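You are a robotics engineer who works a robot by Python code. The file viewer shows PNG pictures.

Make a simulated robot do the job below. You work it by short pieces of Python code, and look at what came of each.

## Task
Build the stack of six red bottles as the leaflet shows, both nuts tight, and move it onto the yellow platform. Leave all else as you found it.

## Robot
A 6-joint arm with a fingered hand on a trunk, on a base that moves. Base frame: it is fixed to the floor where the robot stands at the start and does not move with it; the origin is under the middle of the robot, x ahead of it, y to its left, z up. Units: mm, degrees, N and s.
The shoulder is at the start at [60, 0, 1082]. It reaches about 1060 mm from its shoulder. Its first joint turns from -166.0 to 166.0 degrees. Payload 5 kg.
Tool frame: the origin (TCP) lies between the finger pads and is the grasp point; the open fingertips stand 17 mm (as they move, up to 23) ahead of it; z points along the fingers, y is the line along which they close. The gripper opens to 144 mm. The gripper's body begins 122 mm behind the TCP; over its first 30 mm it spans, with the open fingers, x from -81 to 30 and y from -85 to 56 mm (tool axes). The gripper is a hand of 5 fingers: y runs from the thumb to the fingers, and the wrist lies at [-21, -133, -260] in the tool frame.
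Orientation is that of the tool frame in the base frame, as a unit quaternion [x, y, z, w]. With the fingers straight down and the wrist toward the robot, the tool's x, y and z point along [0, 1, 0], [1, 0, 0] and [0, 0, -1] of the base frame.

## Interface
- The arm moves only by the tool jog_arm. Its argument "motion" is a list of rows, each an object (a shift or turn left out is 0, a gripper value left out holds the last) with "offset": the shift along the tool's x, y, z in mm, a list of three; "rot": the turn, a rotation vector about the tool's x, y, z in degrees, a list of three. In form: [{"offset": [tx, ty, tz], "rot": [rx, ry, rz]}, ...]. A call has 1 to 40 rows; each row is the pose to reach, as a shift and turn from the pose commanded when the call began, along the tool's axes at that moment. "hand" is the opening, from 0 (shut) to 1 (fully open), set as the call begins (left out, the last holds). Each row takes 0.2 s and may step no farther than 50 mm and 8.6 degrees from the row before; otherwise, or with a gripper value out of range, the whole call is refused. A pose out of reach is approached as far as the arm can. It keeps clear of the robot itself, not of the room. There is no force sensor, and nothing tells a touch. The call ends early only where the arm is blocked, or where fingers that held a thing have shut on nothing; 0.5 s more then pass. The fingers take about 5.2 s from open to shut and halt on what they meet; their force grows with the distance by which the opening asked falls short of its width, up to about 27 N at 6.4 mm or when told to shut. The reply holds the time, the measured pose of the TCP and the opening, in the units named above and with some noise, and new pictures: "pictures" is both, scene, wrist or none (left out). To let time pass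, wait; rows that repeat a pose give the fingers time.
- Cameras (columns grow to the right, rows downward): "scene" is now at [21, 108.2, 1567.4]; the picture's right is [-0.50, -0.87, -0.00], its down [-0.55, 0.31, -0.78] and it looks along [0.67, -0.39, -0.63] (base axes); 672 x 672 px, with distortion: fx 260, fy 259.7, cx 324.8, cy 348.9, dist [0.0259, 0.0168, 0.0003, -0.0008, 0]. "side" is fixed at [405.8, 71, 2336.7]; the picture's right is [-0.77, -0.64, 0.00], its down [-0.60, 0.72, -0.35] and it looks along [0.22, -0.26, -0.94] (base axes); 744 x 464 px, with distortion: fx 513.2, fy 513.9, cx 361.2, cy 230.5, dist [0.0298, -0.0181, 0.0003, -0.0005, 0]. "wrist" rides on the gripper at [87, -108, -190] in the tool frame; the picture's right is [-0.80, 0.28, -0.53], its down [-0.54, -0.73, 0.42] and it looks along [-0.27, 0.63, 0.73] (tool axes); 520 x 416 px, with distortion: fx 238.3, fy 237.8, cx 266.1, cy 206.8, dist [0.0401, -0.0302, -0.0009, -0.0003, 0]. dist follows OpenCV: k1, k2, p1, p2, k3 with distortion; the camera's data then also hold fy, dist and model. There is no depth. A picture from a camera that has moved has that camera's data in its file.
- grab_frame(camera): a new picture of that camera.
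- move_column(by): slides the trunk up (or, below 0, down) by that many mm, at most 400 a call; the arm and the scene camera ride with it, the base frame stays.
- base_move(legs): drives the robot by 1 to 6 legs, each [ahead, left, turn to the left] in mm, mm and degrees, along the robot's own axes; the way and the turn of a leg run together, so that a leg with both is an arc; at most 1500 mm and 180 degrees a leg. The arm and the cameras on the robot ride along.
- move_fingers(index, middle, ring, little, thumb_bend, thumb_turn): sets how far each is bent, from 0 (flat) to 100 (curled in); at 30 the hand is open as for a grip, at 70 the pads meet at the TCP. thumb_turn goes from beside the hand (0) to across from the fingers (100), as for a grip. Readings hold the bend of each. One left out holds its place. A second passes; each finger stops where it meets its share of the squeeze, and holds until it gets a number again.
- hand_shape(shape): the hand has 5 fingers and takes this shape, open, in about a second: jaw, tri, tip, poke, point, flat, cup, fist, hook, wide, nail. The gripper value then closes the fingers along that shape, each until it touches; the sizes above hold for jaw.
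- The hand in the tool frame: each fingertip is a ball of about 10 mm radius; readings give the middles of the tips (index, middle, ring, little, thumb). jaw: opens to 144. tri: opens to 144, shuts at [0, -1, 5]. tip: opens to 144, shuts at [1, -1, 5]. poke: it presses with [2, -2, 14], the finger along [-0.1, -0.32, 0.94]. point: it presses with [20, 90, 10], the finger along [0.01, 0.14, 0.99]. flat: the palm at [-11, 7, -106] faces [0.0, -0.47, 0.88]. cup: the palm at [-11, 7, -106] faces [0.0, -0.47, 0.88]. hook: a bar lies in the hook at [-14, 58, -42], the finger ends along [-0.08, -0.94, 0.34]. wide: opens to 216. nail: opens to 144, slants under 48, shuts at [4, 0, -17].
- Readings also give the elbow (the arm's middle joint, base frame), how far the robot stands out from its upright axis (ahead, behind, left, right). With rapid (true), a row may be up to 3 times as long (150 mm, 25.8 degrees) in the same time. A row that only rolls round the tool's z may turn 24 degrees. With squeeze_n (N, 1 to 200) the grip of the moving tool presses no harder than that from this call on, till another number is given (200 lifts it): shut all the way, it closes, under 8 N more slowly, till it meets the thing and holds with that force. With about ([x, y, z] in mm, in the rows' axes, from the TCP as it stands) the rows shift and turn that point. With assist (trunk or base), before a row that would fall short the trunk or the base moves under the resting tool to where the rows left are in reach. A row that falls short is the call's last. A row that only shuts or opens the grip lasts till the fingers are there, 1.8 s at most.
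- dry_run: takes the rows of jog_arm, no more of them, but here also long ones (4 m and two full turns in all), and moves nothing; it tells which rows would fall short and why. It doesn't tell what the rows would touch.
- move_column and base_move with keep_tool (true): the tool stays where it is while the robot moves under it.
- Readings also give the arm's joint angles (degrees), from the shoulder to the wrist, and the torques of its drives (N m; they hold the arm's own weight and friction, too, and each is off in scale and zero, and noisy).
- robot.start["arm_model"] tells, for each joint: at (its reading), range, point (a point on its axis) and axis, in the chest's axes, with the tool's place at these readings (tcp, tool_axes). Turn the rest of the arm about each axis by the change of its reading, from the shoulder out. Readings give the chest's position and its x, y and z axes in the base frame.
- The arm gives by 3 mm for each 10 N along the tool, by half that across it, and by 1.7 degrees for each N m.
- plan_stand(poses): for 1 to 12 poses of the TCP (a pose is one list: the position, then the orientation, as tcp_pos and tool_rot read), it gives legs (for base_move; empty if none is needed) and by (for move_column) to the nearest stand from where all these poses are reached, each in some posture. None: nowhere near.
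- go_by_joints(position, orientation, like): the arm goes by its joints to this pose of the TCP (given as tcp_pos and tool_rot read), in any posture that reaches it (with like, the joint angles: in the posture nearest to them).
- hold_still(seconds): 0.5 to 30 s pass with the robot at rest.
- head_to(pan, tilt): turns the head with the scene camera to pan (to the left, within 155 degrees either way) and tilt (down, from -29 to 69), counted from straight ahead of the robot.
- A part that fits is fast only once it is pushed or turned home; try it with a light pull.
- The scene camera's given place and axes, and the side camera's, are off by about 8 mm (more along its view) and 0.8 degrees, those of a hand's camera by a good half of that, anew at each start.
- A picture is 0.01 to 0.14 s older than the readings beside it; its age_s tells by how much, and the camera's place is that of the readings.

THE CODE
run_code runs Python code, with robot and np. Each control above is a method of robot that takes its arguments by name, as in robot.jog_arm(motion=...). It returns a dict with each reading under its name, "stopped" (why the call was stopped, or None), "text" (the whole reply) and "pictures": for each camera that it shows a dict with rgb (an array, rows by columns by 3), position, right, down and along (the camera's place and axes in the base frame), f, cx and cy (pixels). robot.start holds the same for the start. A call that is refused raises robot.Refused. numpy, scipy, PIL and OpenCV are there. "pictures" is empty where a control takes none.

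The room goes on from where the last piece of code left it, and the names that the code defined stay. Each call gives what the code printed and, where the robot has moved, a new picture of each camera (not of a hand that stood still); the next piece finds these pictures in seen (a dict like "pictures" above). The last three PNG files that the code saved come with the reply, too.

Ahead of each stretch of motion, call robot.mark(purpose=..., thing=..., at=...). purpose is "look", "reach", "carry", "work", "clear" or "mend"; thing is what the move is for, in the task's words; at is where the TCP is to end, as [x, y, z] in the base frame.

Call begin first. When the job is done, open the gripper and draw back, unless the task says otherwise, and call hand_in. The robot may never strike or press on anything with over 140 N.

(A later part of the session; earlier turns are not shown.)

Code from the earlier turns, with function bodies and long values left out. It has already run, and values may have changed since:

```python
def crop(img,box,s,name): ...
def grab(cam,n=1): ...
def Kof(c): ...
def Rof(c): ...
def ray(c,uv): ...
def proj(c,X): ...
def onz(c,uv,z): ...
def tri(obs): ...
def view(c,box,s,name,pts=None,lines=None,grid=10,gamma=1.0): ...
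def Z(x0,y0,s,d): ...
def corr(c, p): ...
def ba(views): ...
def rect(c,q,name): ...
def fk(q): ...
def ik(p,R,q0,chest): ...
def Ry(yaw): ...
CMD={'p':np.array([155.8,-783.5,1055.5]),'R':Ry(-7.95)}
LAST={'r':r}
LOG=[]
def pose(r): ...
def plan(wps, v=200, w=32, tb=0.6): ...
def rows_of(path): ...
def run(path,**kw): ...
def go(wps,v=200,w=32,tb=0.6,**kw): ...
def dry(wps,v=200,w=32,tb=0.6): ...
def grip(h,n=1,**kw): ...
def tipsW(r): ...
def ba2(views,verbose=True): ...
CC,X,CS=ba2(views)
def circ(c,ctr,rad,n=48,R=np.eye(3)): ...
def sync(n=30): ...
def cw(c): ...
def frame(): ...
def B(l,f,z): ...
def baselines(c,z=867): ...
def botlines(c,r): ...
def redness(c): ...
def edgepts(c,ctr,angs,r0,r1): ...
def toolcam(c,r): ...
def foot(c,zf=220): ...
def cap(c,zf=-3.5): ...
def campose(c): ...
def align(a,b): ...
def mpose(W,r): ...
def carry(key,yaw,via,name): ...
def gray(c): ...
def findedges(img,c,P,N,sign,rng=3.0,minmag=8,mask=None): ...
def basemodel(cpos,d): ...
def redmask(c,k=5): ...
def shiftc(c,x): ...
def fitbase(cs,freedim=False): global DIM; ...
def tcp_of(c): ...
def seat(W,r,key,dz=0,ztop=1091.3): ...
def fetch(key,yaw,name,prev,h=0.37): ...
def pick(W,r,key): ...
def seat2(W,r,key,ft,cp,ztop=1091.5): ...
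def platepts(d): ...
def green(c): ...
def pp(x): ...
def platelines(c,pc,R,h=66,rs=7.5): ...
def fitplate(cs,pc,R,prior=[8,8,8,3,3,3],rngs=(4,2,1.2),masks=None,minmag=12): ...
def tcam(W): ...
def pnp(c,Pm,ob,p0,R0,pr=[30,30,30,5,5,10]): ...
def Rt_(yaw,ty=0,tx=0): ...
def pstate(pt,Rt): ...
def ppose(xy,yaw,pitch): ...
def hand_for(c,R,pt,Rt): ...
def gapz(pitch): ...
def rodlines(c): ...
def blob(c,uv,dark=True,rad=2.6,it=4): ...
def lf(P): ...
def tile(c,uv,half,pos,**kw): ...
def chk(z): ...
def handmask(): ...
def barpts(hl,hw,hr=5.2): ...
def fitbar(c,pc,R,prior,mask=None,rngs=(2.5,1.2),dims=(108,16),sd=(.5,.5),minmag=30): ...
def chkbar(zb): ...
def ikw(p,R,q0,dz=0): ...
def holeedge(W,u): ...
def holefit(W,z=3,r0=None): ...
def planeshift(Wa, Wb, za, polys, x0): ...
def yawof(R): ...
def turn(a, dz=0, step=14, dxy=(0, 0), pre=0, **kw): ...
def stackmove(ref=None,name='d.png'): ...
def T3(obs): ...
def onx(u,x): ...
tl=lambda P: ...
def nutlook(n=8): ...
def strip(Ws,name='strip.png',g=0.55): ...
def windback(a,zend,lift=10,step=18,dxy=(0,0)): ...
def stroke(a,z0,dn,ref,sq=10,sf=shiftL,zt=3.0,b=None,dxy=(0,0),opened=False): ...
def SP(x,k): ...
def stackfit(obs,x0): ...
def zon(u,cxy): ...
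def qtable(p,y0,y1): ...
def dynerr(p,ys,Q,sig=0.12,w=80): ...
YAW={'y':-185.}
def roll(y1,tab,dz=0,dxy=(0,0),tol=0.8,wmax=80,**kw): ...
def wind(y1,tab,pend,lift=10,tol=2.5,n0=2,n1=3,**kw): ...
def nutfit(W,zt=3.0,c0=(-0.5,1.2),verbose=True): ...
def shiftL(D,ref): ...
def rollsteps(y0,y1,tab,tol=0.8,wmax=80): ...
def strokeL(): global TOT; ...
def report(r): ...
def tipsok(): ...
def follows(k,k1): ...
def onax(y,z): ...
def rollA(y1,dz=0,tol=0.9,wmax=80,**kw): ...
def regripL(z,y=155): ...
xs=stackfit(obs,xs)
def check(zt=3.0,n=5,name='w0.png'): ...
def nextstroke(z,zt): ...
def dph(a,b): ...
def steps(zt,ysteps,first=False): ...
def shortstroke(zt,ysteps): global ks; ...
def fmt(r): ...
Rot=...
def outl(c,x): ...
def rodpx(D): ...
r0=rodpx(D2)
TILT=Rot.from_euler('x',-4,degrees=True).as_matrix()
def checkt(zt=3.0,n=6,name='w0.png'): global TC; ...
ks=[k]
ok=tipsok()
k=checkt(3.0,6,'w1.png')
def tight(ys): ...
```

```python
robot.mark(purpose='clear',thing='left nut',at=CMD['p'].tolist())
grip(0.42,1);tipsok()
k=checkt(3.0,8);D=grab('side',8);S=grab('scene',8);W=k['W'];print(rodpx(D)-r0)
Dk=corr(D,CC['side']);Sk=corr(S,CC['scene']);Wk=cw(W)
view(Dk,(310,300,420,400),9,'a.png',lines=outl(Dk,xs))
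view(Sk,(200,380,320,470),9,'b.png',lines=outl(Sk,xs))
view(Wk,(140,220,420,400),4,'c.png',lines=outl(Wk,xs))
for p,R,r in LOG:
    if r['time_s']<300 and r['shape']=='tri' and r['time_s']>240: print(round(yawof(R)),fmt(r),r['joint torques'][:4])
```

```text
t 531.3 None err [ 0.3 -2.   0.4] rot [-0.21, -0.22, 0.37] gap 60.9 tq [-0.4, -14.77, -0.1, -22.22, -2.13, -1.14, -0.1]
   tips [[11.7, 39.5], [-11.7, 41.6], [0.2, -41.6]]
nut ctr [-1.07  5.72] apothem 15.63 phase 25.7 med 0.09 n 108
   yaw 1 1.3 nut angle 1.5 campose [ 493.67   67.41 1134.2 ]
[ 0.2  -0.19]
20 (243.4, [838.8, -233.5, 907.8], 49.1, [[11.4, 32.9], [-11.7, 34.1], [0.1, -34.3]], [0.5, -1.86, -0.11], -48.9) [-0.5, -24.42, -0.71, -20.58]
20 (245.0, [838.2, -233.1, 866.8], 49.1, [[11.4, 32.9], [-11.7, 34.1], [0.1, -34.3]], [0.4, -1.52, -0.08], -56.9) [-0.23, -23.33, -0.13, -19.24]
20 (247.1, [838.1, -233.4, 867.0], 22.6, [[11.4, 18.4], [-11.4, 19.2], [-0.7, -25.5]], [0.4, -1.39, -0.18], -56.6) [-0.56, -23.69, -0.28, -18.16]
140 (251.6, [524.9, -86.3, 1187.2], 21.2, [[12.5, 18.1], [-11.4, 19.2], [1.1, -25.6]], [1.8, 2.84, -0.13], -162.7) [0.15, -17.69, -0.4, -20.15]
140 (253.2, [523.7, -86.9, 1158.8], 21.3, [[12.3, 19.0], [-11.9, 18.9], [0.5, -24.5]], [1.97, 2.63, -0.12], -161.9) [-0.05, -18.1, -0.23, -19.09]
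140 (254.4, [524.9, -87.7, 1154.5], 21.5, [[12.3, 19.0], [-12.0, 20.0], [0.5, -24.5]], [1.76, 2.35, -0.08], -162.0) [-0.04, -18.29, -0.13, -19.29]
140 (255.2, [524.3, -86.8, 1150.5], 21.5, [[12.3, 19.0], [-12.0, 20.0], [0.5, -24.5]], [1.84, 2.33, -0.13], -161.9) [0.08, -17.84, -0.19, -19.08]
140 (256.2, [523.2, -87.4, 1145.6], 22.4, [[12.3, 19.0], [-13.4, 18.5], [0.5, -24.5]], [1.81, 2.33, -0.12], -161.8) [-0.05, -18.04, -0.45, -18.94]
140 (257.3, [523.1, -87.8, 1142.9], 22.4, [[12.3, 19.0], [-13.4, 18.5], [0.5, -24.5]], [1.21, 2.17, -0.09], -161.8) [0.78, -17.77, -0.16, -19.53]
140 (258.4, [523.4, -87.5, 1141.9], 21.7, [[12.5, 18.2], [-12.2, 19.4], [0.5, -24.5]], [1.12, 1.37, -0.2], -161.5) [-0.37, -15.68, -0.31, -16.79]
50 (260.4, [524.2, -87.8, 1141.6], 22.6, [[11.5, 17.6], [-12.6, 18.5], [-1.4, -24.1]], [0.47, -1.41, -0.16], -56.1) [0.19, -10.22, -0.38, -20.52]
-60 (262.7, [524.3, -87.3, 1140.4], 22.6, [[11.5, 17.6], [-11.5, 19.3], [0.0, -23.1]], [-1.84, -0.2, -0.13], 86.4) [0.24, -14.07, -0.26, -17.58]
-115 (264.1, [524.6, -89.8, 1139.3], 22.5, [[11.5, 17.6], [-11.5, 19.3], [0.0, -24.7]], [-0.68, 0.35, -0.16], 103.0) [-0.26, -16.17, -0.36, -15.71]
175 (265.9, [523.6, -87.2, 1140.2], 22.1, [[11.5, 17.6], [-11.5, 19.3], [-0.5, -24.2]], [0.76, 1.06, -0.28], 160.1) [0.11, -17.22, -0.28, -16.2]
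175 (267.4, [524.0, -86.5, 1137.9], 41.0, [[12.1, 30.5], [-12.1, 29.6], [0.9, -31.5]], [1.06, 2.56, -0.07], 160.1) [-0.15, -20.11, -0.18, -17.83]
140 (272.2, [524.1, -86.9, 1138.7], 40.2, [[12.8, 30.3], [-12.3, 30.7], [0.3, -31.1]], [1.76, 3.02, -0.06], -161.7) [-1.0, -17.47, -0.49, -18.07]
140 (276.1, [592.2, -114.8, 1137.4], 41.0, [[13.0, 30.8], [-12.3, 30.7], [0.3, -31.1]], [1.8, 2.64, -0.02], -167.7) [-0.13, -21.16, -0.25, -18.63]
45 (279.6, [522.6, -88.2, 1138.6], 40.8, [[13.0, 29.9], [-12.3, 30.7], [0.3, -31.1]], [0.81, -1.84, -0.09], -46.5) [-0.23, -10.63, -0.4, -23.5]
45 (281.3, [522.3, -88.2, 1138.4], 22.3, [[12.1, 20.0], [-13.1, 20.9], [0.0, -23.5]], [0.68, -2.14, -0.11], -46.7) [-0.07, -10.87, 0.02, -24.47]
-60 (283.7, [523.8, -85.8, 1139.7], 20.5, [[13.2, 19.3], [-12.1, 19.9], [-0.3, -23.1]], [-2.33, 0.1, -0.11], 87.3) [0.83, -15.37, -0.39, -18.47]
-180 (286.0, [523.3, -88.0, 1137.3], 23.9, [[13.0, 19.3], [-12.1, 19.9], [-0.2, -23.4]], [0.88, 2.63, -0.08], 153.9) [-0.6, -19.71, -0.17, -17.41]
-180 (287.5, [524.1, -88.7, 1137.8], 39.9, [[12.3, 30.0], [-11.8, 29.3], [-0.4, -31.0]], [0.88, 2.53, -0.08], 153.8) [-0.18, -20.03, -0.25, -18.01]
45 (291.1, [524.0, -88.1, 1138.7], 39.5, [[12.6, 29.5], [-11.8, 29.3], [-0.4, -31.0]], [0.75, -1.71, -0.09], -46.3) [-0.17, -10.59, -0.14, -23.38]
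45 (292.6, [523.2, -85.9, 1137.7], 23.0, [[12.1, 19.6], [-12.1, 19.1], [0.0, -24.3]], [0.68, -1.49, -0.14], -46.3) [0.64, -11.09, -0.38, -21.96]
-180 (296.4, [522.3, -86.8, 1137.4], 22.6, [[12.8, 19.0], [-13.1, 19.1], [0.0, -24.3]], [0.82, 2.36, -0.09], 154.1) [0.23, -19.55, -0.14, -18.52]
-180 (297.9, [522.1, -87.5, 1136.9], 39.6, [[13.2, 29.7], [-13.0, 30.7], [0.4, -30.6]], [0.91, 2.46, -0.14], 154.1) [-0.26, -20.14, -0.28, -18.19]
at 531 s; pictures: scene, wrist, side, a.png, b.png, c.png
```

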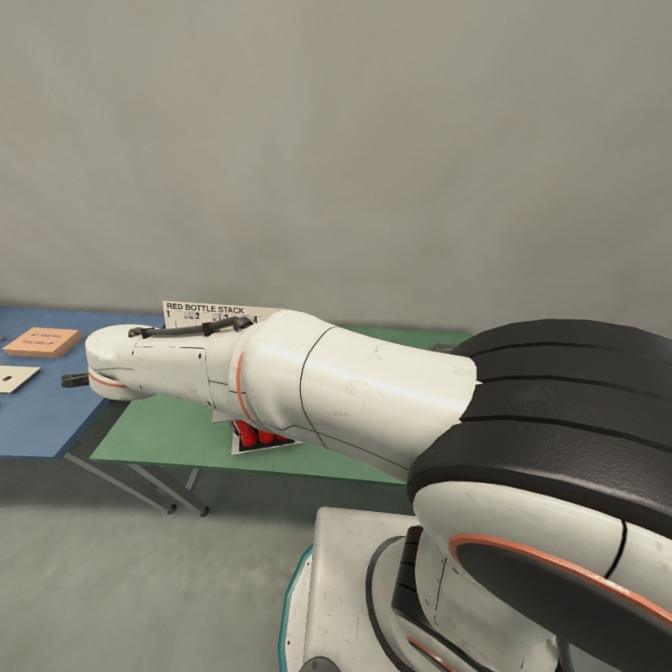

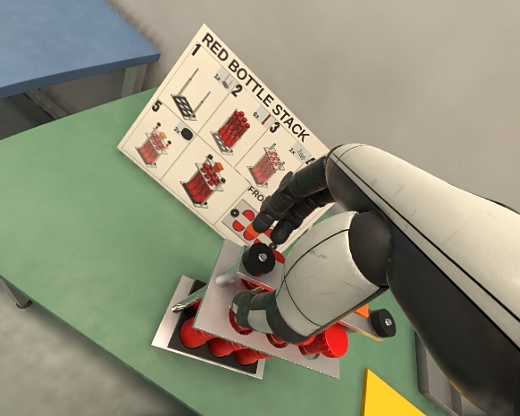

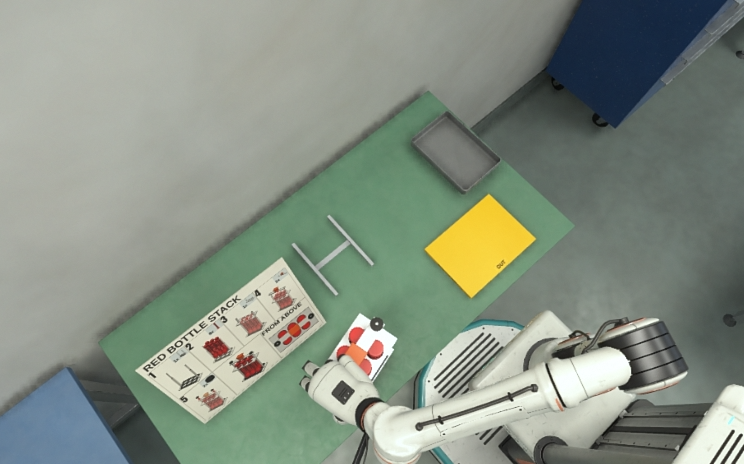

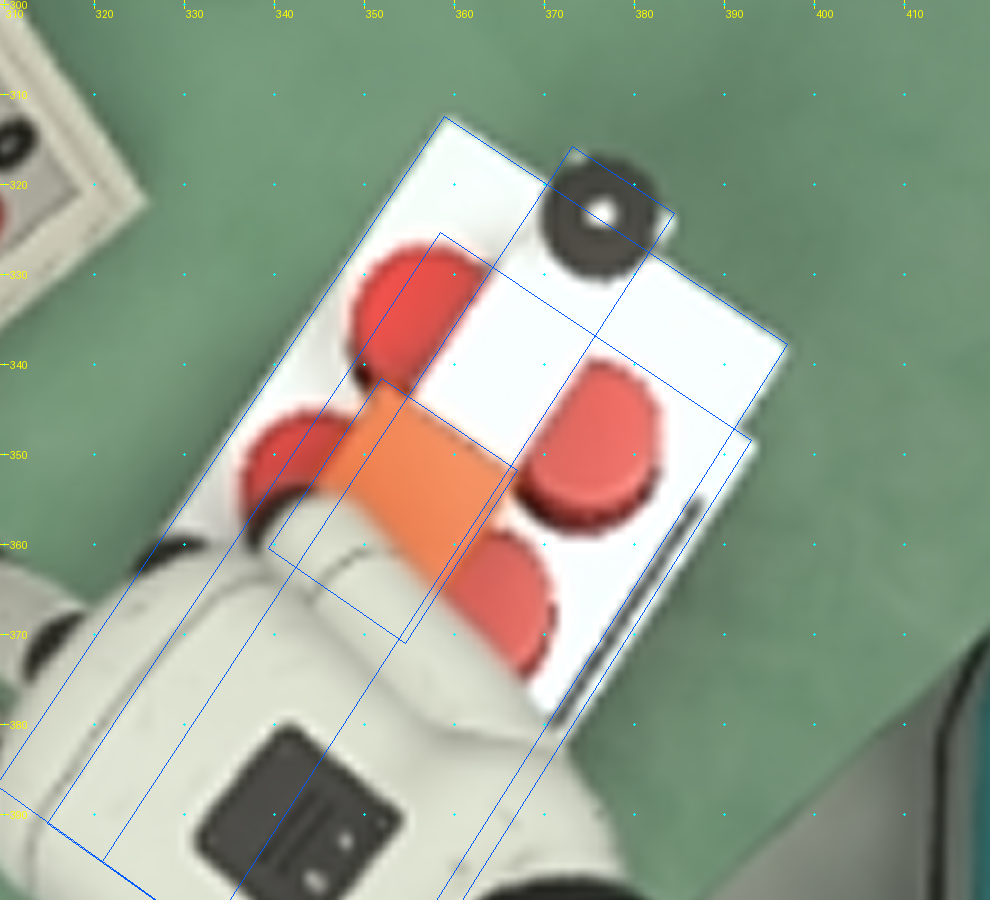

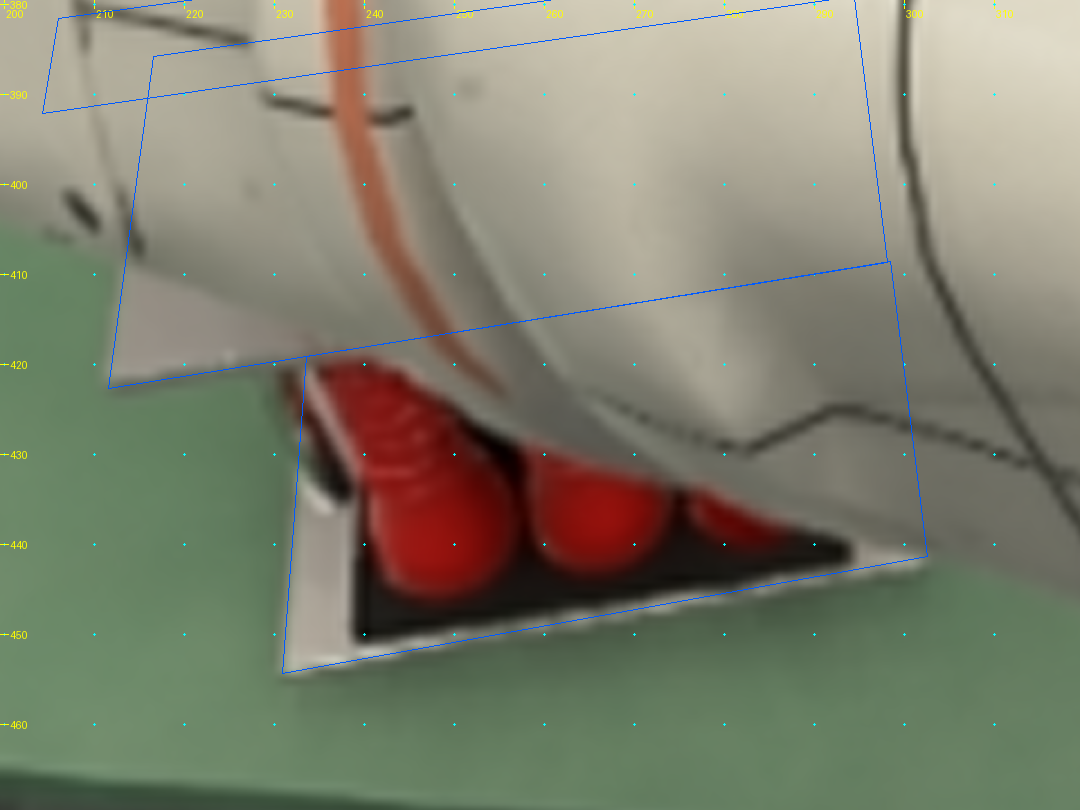

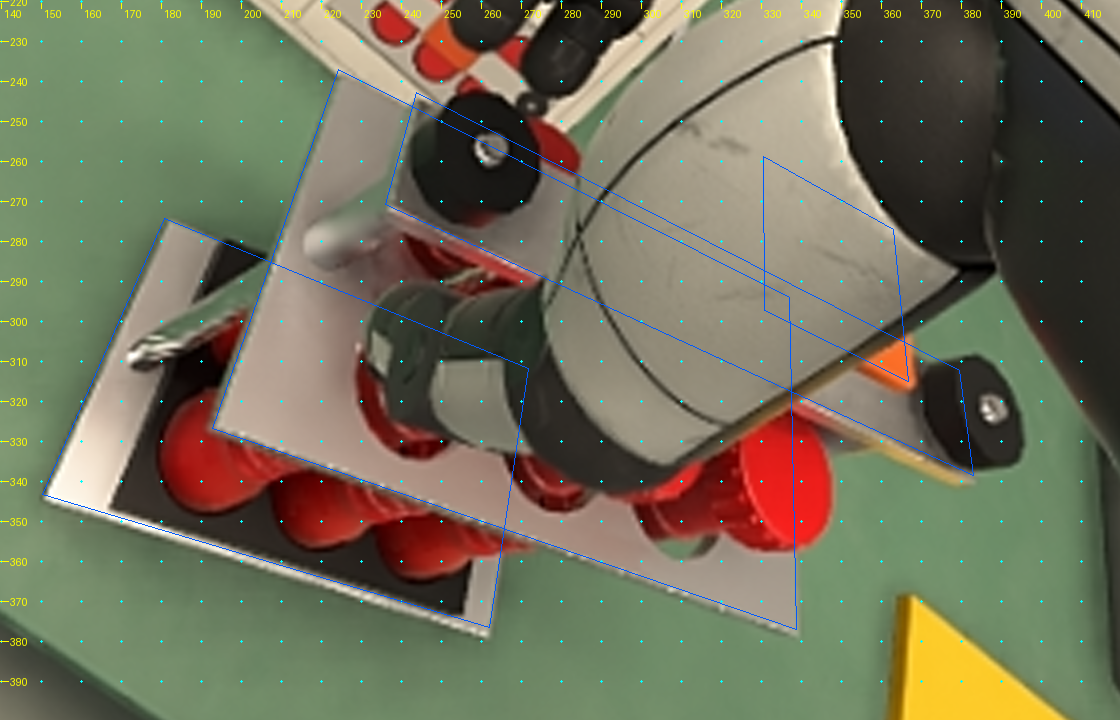

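```python
am=robot.start['arm_model']
def jac(r):
    q=np.array(r['joint angles']);P=np.array(am['point'],float);A=np.array(am['axis'],float);t=np.array(am['tcp'],float);T=np.array(am['tool_axes'],float).T
    for i in range(7):
        if not A[i].any(): continue
        Ri=Rot.from_rotvec(np.radians(q[i]-am['at'][i])*A[i]/np.linalg.norm(A[i])).as_matrix();o=P[i].copy()
        for j in range(i+1,7): P[j]=o+Ri@(P[j]-o);A[j]=Ri@A[j]
        t=o+Ri@(t-o);T=Ri@T
    t=t+T@[-1,1,6]
    J=np.array([np.r_[T.T@np.cross(A[i],(t-P[i])/1000),T.T@A[i]] for i in (0,1,3,4,5,6)])
    return J
def L_(t): return min(LOG,key=lambda e:abs(e[2]['time_s']-t))
def wrench(t1,t0):
    (p1,R1,r1),(p0,R0,r0_)=L_(t1),L_(t0)
    d=(np.array(r1['joint torques'])-np.array(r0_['joint torques']))[[0,1,3,4,5,6]]
    J=jac(r1)[:,[0,1,2,5]];sg=np.array([.6,.8,.8,.25,.25,.06])
    Jw=J/sg[:,None];x=np.linalg.lstsq(Jw,d/sg,rcond=None)[0];C=np.linalg.inv(Jw.T@Jw)
    print(t1,t0,'F',np.round(x[:3],1),'Mz %.2f +- %.2f'%(x[3],C[3,3]**.5),'res',np.round(d-J@x,2))
np.set_printoptions(precision=3,suppress=True)
print(jac(LOG[-1][2]))
np.set_printoptions(precision=2,suppress=True)
wrench(529.6,531.3);wrench(521.7,523.2);wrench(519.3,531.3);wrench(519.8,531.3);wrench(526.7,525.0)
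for p,R,r in LOG:
    if 340<r['time_s']<364: print(round(yawof(R)),fmt(r),r['joint torques'][:4])
```

```text
[[-0.396  0.403  0.031  0.    -0.076  0.997]
 [-0.034 -0.063  0.55   0.532 -0.844 -0.064]
 [-0.33  -0.244  0.471  0.532 -0.844 -0.064]
 [ 0.059 -0.196  0.094  0.77   0.451  0.451]
 [-0.208 -0.07   0.051  0.331 -0.338  0.881]
 [ 0.053  0.016 -0.012 -0.     0.602  0.799]]
529.6 531.3 F [-7.7 -4.3 -2.4] Mz 0.61 +- 0.08 res [-0.22  0.35 -0.32 -0.09  0.09 -0.  ]
521.7 523.2 F [-8.3 -1.5 -1.8] Mz 0.58 +- 0.08 res [-0.55  0.31  0.17 -0.23  0.1   0.01]
519.3 531.3 F [-3.8  0.3 -2. ] Mz 0.33 +- 0.08 res [ 0.16 -0.21  0.19  0.06 -0.06 -0.  ]
519.8 531.3 F [-2.3  1.3 -1.4] Mz 0.22 +- 0.08 res [ 0.39 -0.12 -0.16  0.18 -0.06 -0.01]
526.7 525.0 F [-1.2 -1.5  0.2] Mz -0.03 +- 0.08 res [ 0.12 -0.04 -0.01  0.07 -0.02 -0.  ]
175 (342.8, [521.3, -87.9, 1136.4], 14.0, [[11.5, 16.5], [-14.1, 11.6], [0.4, -7.7]], [-0.19, 1.31, -0.09], 160.2) [1.72, -20.49, -0.16, -18.7]
175 (345.1, [523.8, -87.7, 1137.7], 40.8, [[12.3, 32.0], [-12.3, 31.7], [0.3, -32.8]], [1.08, 2.63, -0.09], 159.5) [-0.1, -19.69, -0.19, -18.17]
10 (349.1, [522.8, -114.4, 1152.5], 40.8, [[12.3, 32.0], [-12.3, 31.7], [0.3, -32.8]], [-1.08, -2.5, -0.08], 27.5) [-0.08, -10.26, -0.2, -22.99]
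10 (350.2, [522.7, -115.6, 1135.3], 40.8, [[12.3, 32.0], [-12.3, 31.7], [0.3, -32.8]], [-1.04, -2.45, -0.05], 30.2) [-0.45, -10.25, -0.31, -22.74]
10 (351.9, [522.8, -115.5, 1135.8], 19.6, [[12.6, 19.3], [-12.2, 19.5], [0.1, -25.1]], [-0.94, -1.96, -0.07], 30.5) [-0.57, -9.6, -0.11, -22.76]
-3 (353.0, [523.0, -112.4, 1135.7], 19.3, [[12.8, 17.0], [-11.7, 20.9], [-3.9, -25.2]], [-2.19, -1.22, -0.09], 50.5) [1.92, -10.66, -0.2, -22.97]
-3 (353.9, [523.2, -112.2, 1135.7], 18.0, [[12.1, 16.0], [-12.9, 20.1], [-3.1, -23.4]], [-2.22, -1.04, -0.08], 50.7) [1.76, -10.48, -0.23, -22.67]
-11 (355.0, [523.3, -111.6, 1134.8], 18.4, [[11.6, 14.8], [-12.7, 22.1], [-3.8, -23.5]], [-2.06, -0.08, 0.02], 59.5) [1.89, -10.02, -0.2, -21.68]
-11 (356.7, [523.9, -113.4, 1134.9], 48.9, [[12.0, 33.8], [-12.7, 34.2], [0.0, -34.7]], [-1.82, -1.42, -0.11], 59.4) [-0.09, -10.33, -0.26, -22.33]
55 (361.9, [746.3, -561.9, 908.3], 48.9, [[12.0, 33.8], [-12.7, 34.2], [0.0, -34.7]], [1.91, 1.67, -0.06], -127.8) [-0.1, -25.13, -0.05, -18.86]
55 (363.5, [747.5, -561.1, 868.0], 49.1, [[12.0, 33.8], [-12.7, 34.2], [0.0, -34.7]], [1.84, 1.5, -0.11], -129.1) [-0.77, -23.69, -0.24, -17.31]
at 531 s; pictures: none, as the robot has not moved
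```

```python
wrench(355.0,356.7);wrench(342.8,345.1)
W=grab('wrist',16)
view(W,(360,298,405,345),18,'a.png',grid=5,gamma=.6)
view(W,(110,15,340,260),4.5,'b.png',grid=0)
view(W,(232,232,284,284),16,'c.png',grid=5,gamma=.6)
```

```text
355.0 356.7 F [-4.6 -0.3 -0.6] Mz 0.47 +- 0.08 res [-0.07  0.43 -0.53 -0.    0.08 -0.  ]
342.8 345.1 F [ 2.5 -4.5 -0.4] Mz -0.09 +- 0.13 res [-0.38 -0.51  0.41 -0.01 -0.14  0.01]
at 531 s; pictures: a.png, b.png, c.png
```

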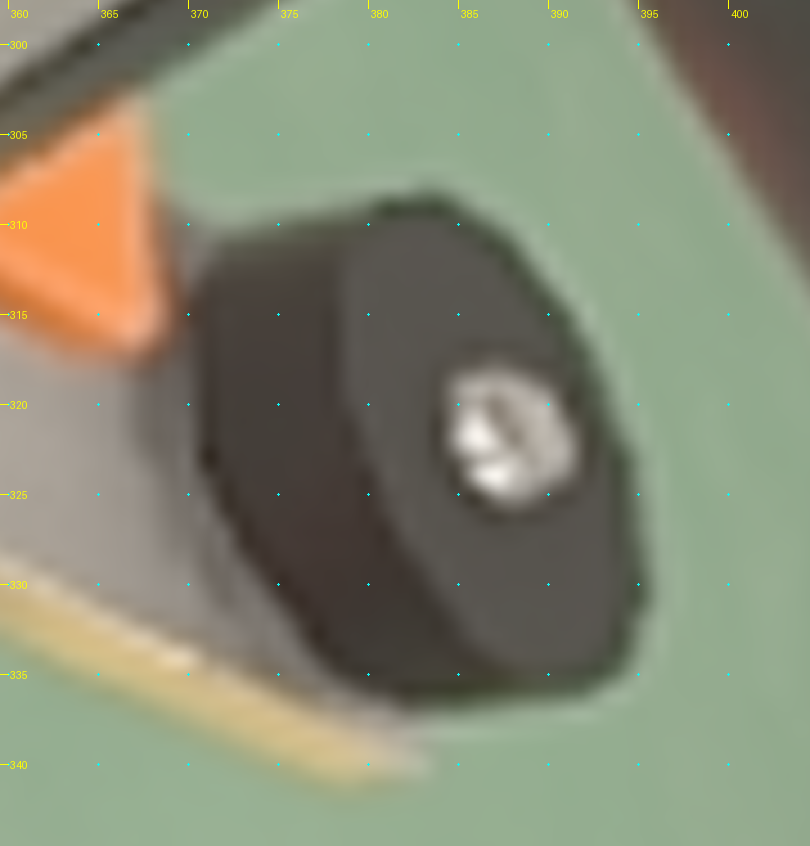

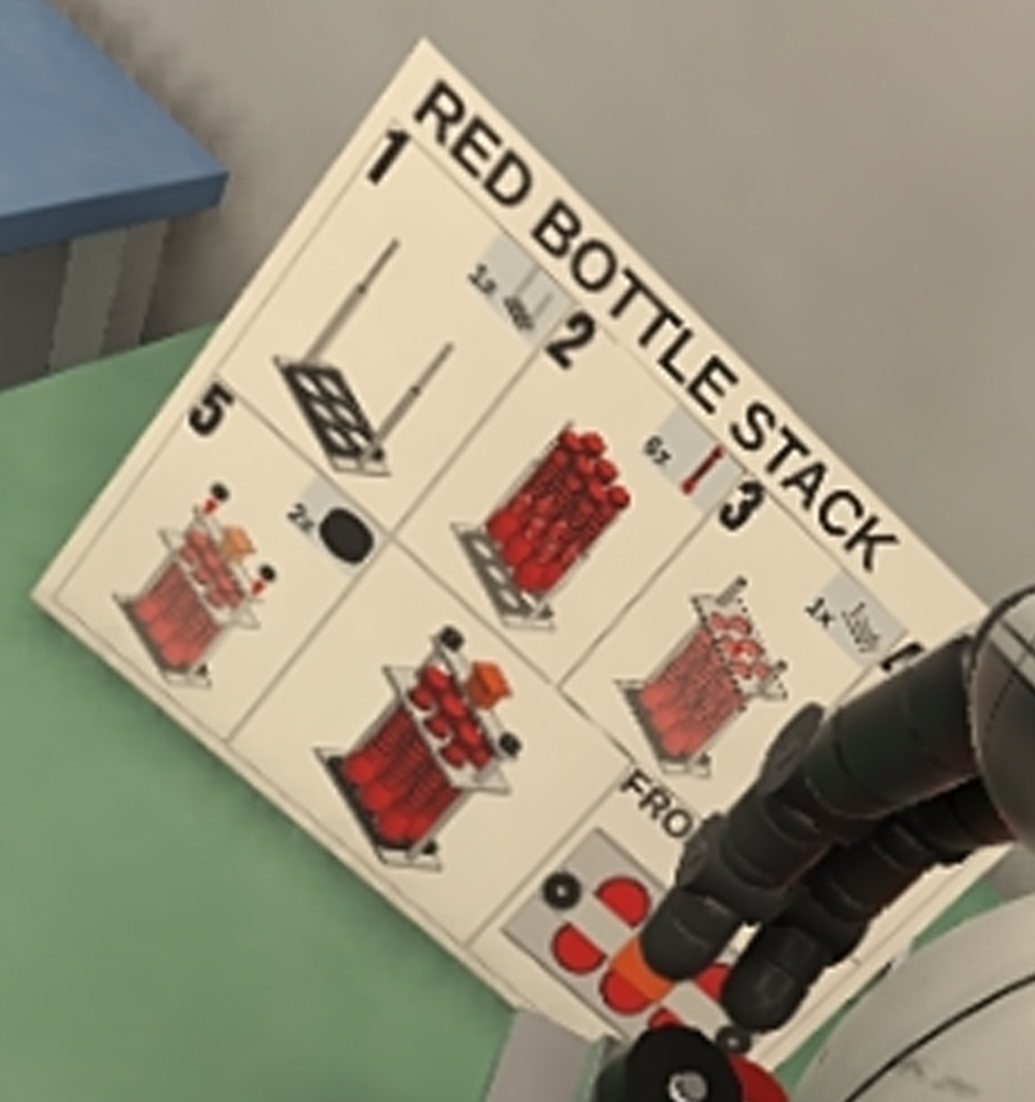

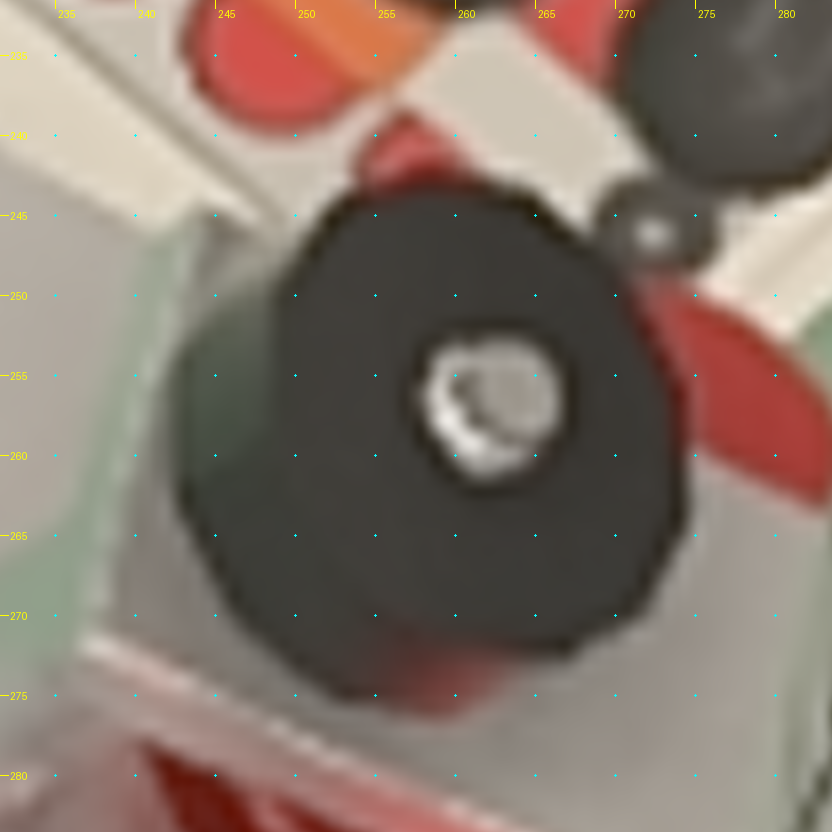

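```python
off=np.array([-1.9,-1.0,0])
def onbar(l,z): return np.r_[(SP(xs,(l,0,287))+off)[:2],z]
wps=[(onbar(55,1143),Ry(7)@TILT),(onbar(-50,1143),Ry(10)@TILT),(onbar(-94,1135.6),Ry(22)@TILT)]
print([w[0] for w in wps]);dry(wps,v=110,w=20)
```

```text
[array([ 499.18,   30.26, 1143.  ]), array([ 512.25,  -73.92, 1143.  ]), array([ 517.73, -117.58, 1135.6 ])]
13 every row is in reach
fingertips at the last pose, as now bent (base frame): [[551.0, -92.0, 1132.0], [561.0, -114.0, 1133.0], [516.0, -158.0, 1214.0], [522.0, -174.0, 1223.0], [480.0, -134.0, 1128.0]]
at 531 s; pictures: scene, wrist, side
```

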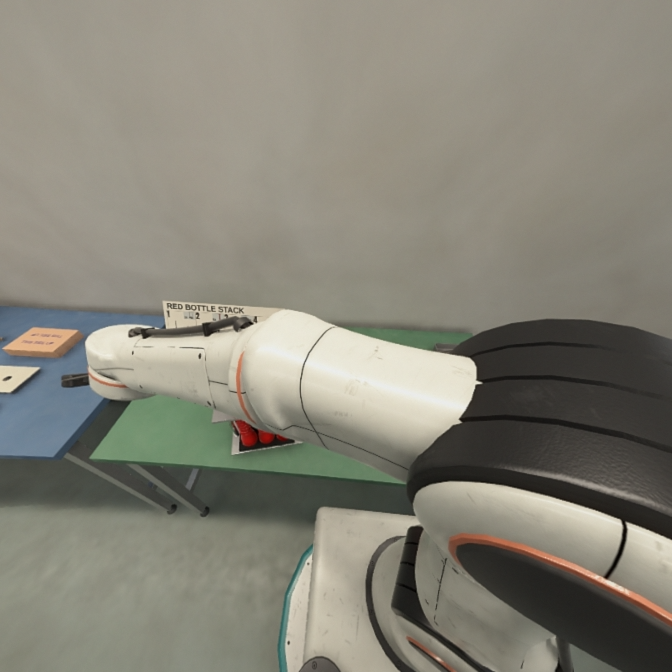

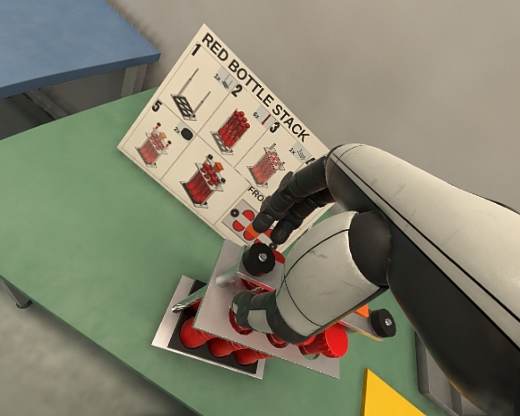

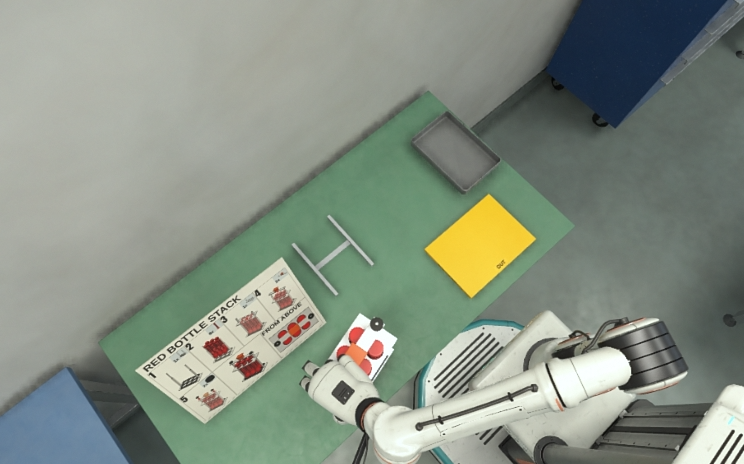

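```python
robot.mark(purpose='reach',thing='right nut',at=wps[-1][0].round(1).tolist())
go(wps,v=110,w=20);YAW['y']=22;tipsok()
k=checkt(3.0,8);ks=[k]
D=grab('side',6);S=grab('scene',6)
Dk=corr(D,CC['side']);Sk=corr(S,CC['scene']);Wk=cw(k['W'])
view(Dk,(290,320,400,420),9,'a.png',lines=outl(Dk,xs))
view(Wk,(60,120,340,340),4,'c.png',lines=outl(Wk,xs))
```

```text
t 534.5 None err [ 1.5 -1.9  0.5] rot [0.0, -0.21, 0.11] gap 60.6 tq [-0.61, -8.48, -0.54, -24.51, -0.38, -2.8, -0.11]
   tips [[11.7, 39.5], [-11.7, 41.6], [0.2, -41.6]]
nut ctr [-0.89  2.9 ] apothem 15.67 phase 5.4 med 0.12 n 111
   yaw 22 22.0 nut angle 20.6 campose [ 519.09 -120.82 1134.63]
at 534 s; pictures: scene, wrist, side, w0.png, a.png, c.png
```

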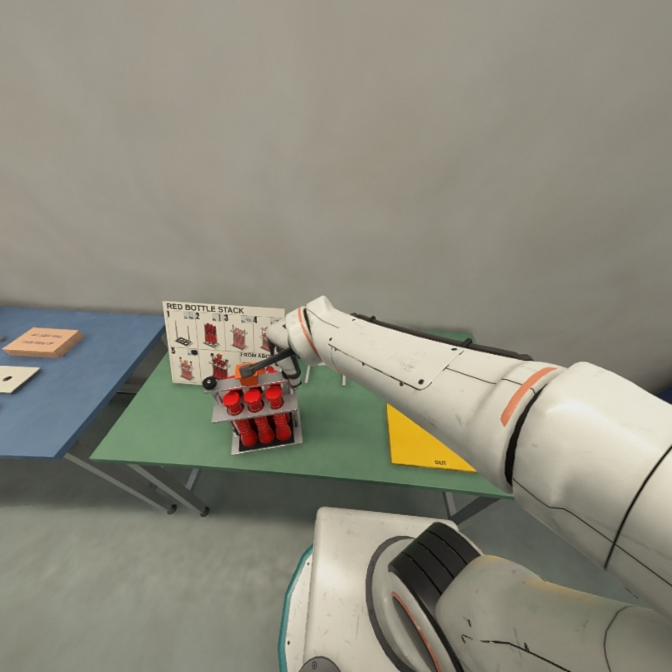

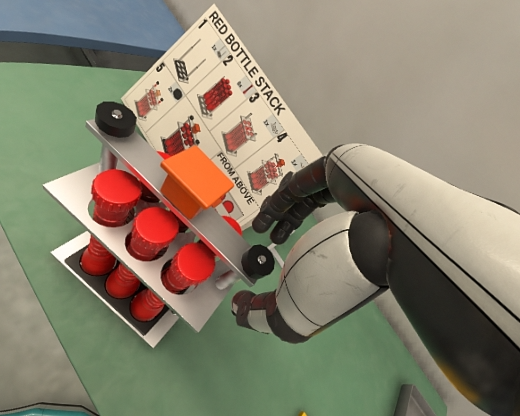

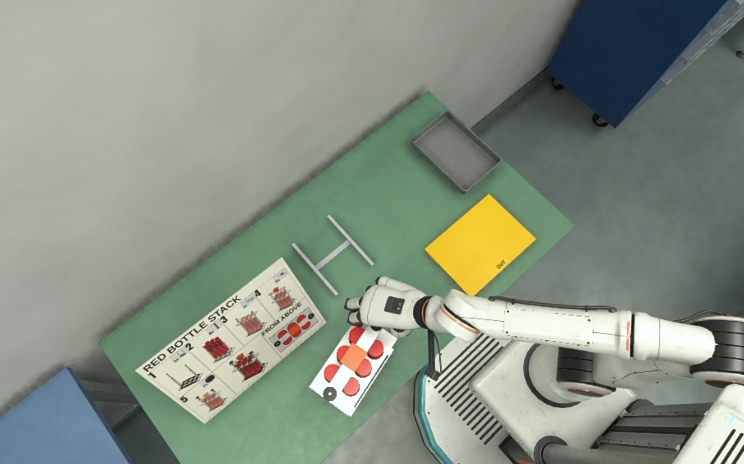

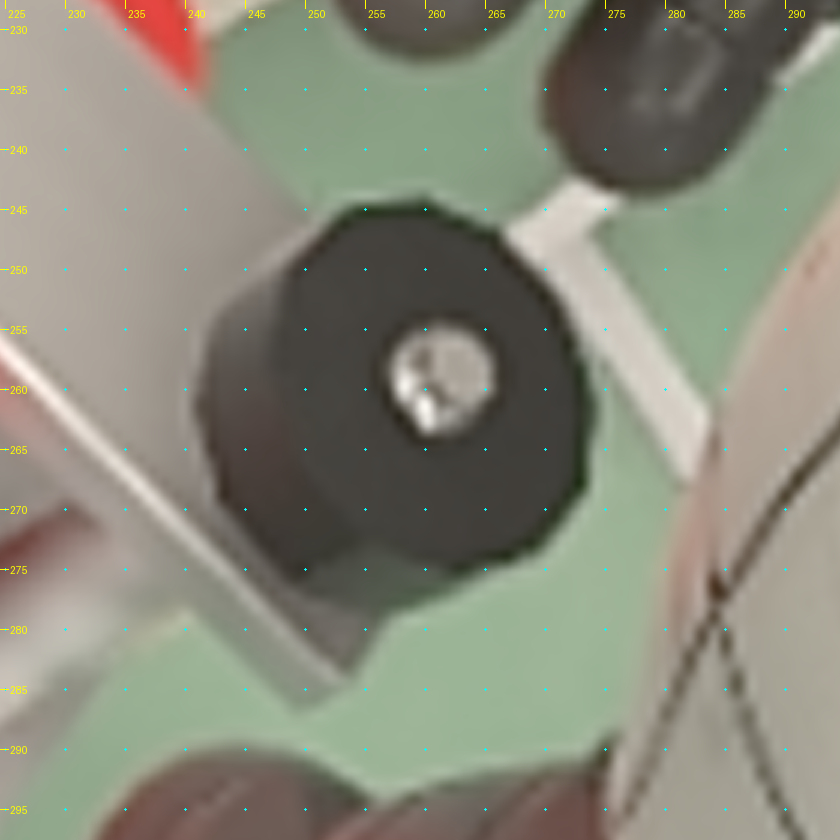

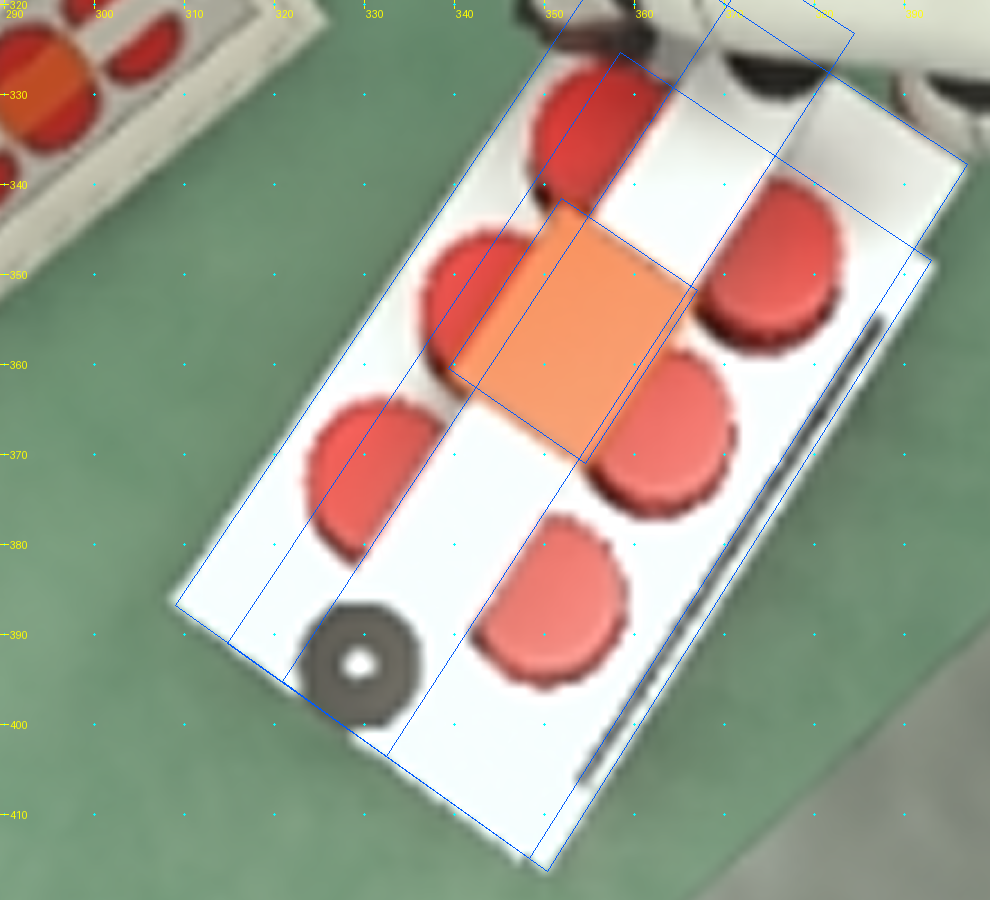

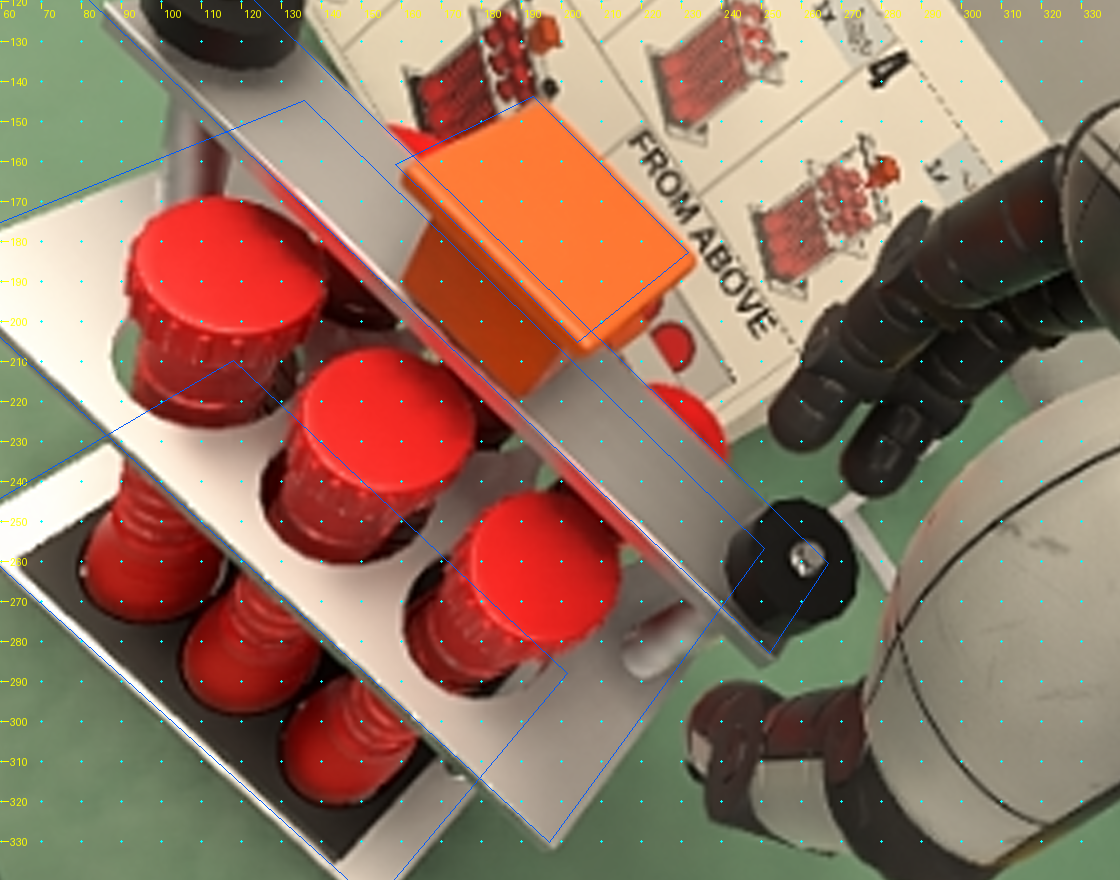

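```python
def rodpx(D): return blob(D,(329.3,393.2),dark=False,rad=3.4)
r0=rodpx(D);print(r0)
robot.mark(purpose='work',thing='right nut',at=CMD['p'].round(1).tolist())
grip(0.0,2,squeeze_n=200);ok=tipsok()
k=checkt(3.0,6,'w1.png');ks.append(k);dr=rodpx(grab('side',3))-r0;print(dr)
if ok and LAST['r']['finger_gap']<24 and np.linalg.norm(dr)<0.8:
    p=CMD['p'].copy();ex=Ry(10)[:,0]
    run([(p+ex*1.0*f,Ry(22-16*f)@TILT) for f in np.arange(1,7)/6]);YAW['y']=6;tipsok()
    k=checkt(3.0,6);ks.append(k);print(rodpx(grab('side',3))-r0)
strip([k['W'] for k in ks])
```

```text
[329.46 393.35]
t 537.2 None err [ 0.9 -2.3 -0.2] rot [0.23, -0.08, -0.04] gap 18.0 tq [-0.75, -7.99, -0.33, -22.0, -0.21, -1.93, -0.1]
   tips [[10.9, 17.8], [-11.1, 18.0], [-1.1, -23.7]]
nut ctr [-0.62  1.85] apothem 15.56 phase 6.1 med 0.17 n 110
   yaw 22 21.9 nut angle 21.4 campose [ 519.66 -120.54 1134.97]
[ 0.01 -0.02]
t 538.8 None err [ 0.6 -1.5  0.1] rot [0.12, -0.54, 0.66] gap 17.4 tq [-0.27, -7.94, -0.1, -21.23, -0.8, -0.91, 0.02]
   tips [[12.6, 16.8], [-11.7, 19.4], [-5.2, -23.5]]
nut ctr [-2.79  2.62] apothem 15.68 phase 21.6 med 0.23 n 113
   yaw 6 6.7 nut angle 22.0 campose [ 518.21 -118.44 1134.56]
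[ 0.   -0.01]
at 539 s; pictures: scene, wrist, side, w1.png, w0.png, strip.png
```

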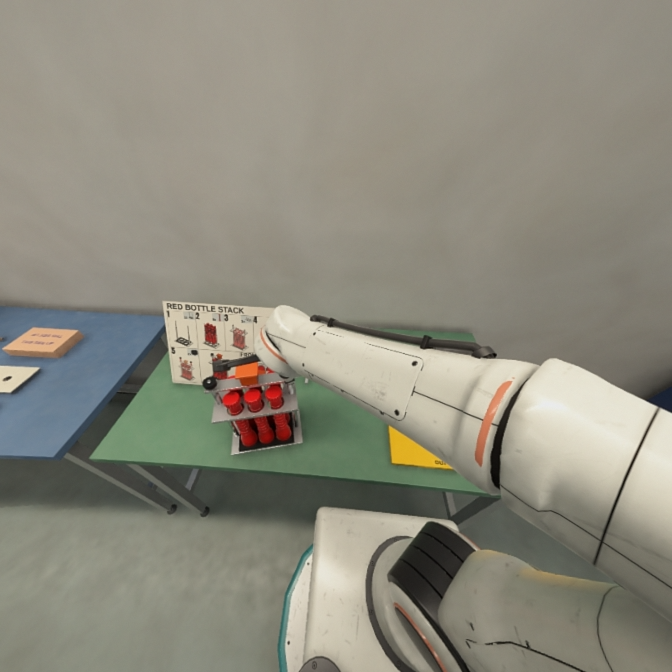

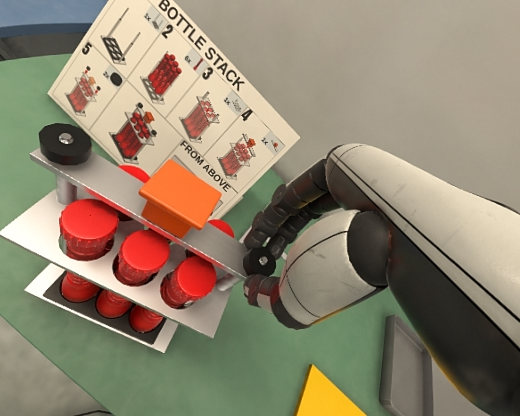

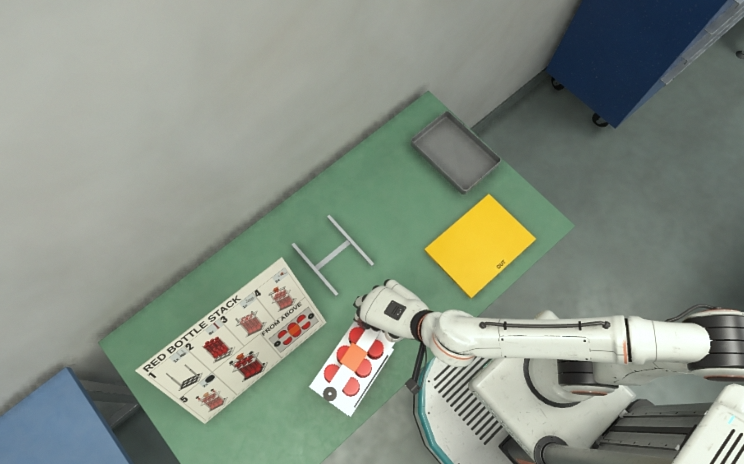

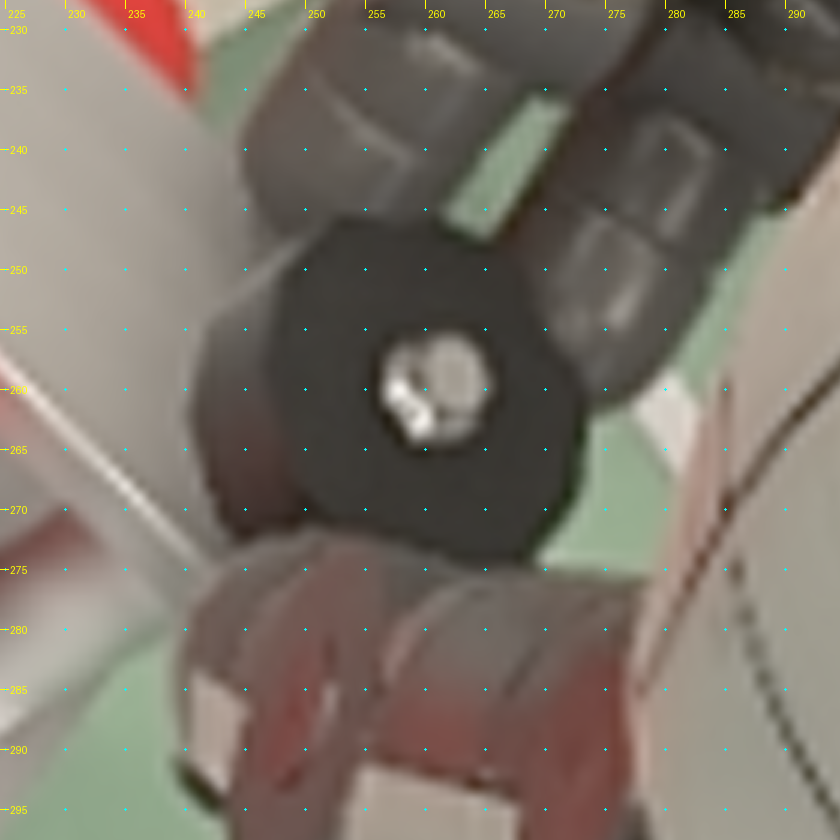

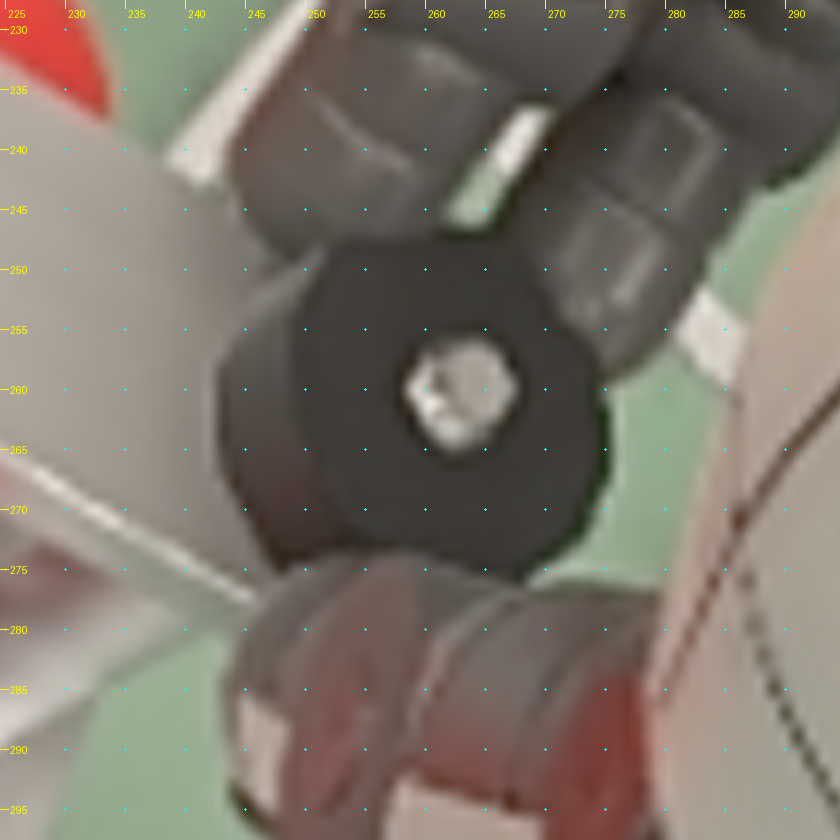

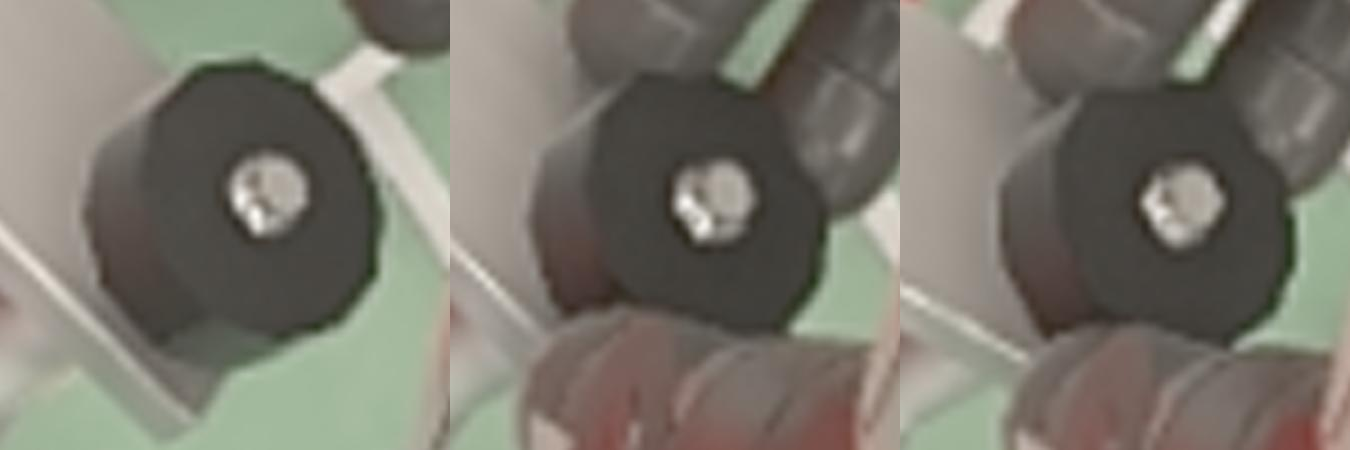

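```python
print(tight((0,)));strip([k['W'] for k in ks])
```

```text
t 540.0 None err [ 0.1  0.2 -0.6] rot [-0.11, -0.3, 0.73] gap 18.4 tq [0.53, -8.89, -0.14, -20.68, -1.35, -0.09, 0.04]
   tips [[11.7, 15.2], [-12.9, 19.4], [1.8, -22.6]]
nut ctr [-4.56  2.29] apothem 15.66 phase 17.1 med 0.22 n 91
   yaw 0 0.7 nut angle 23.5 campose [ 517.86 -116.48 1134.64]
   dph -4.5 rod px [-0.57 -0.79]
STOP
False
at 540 s; pictures: scene, wrist, side, w0.png, strip.png
```

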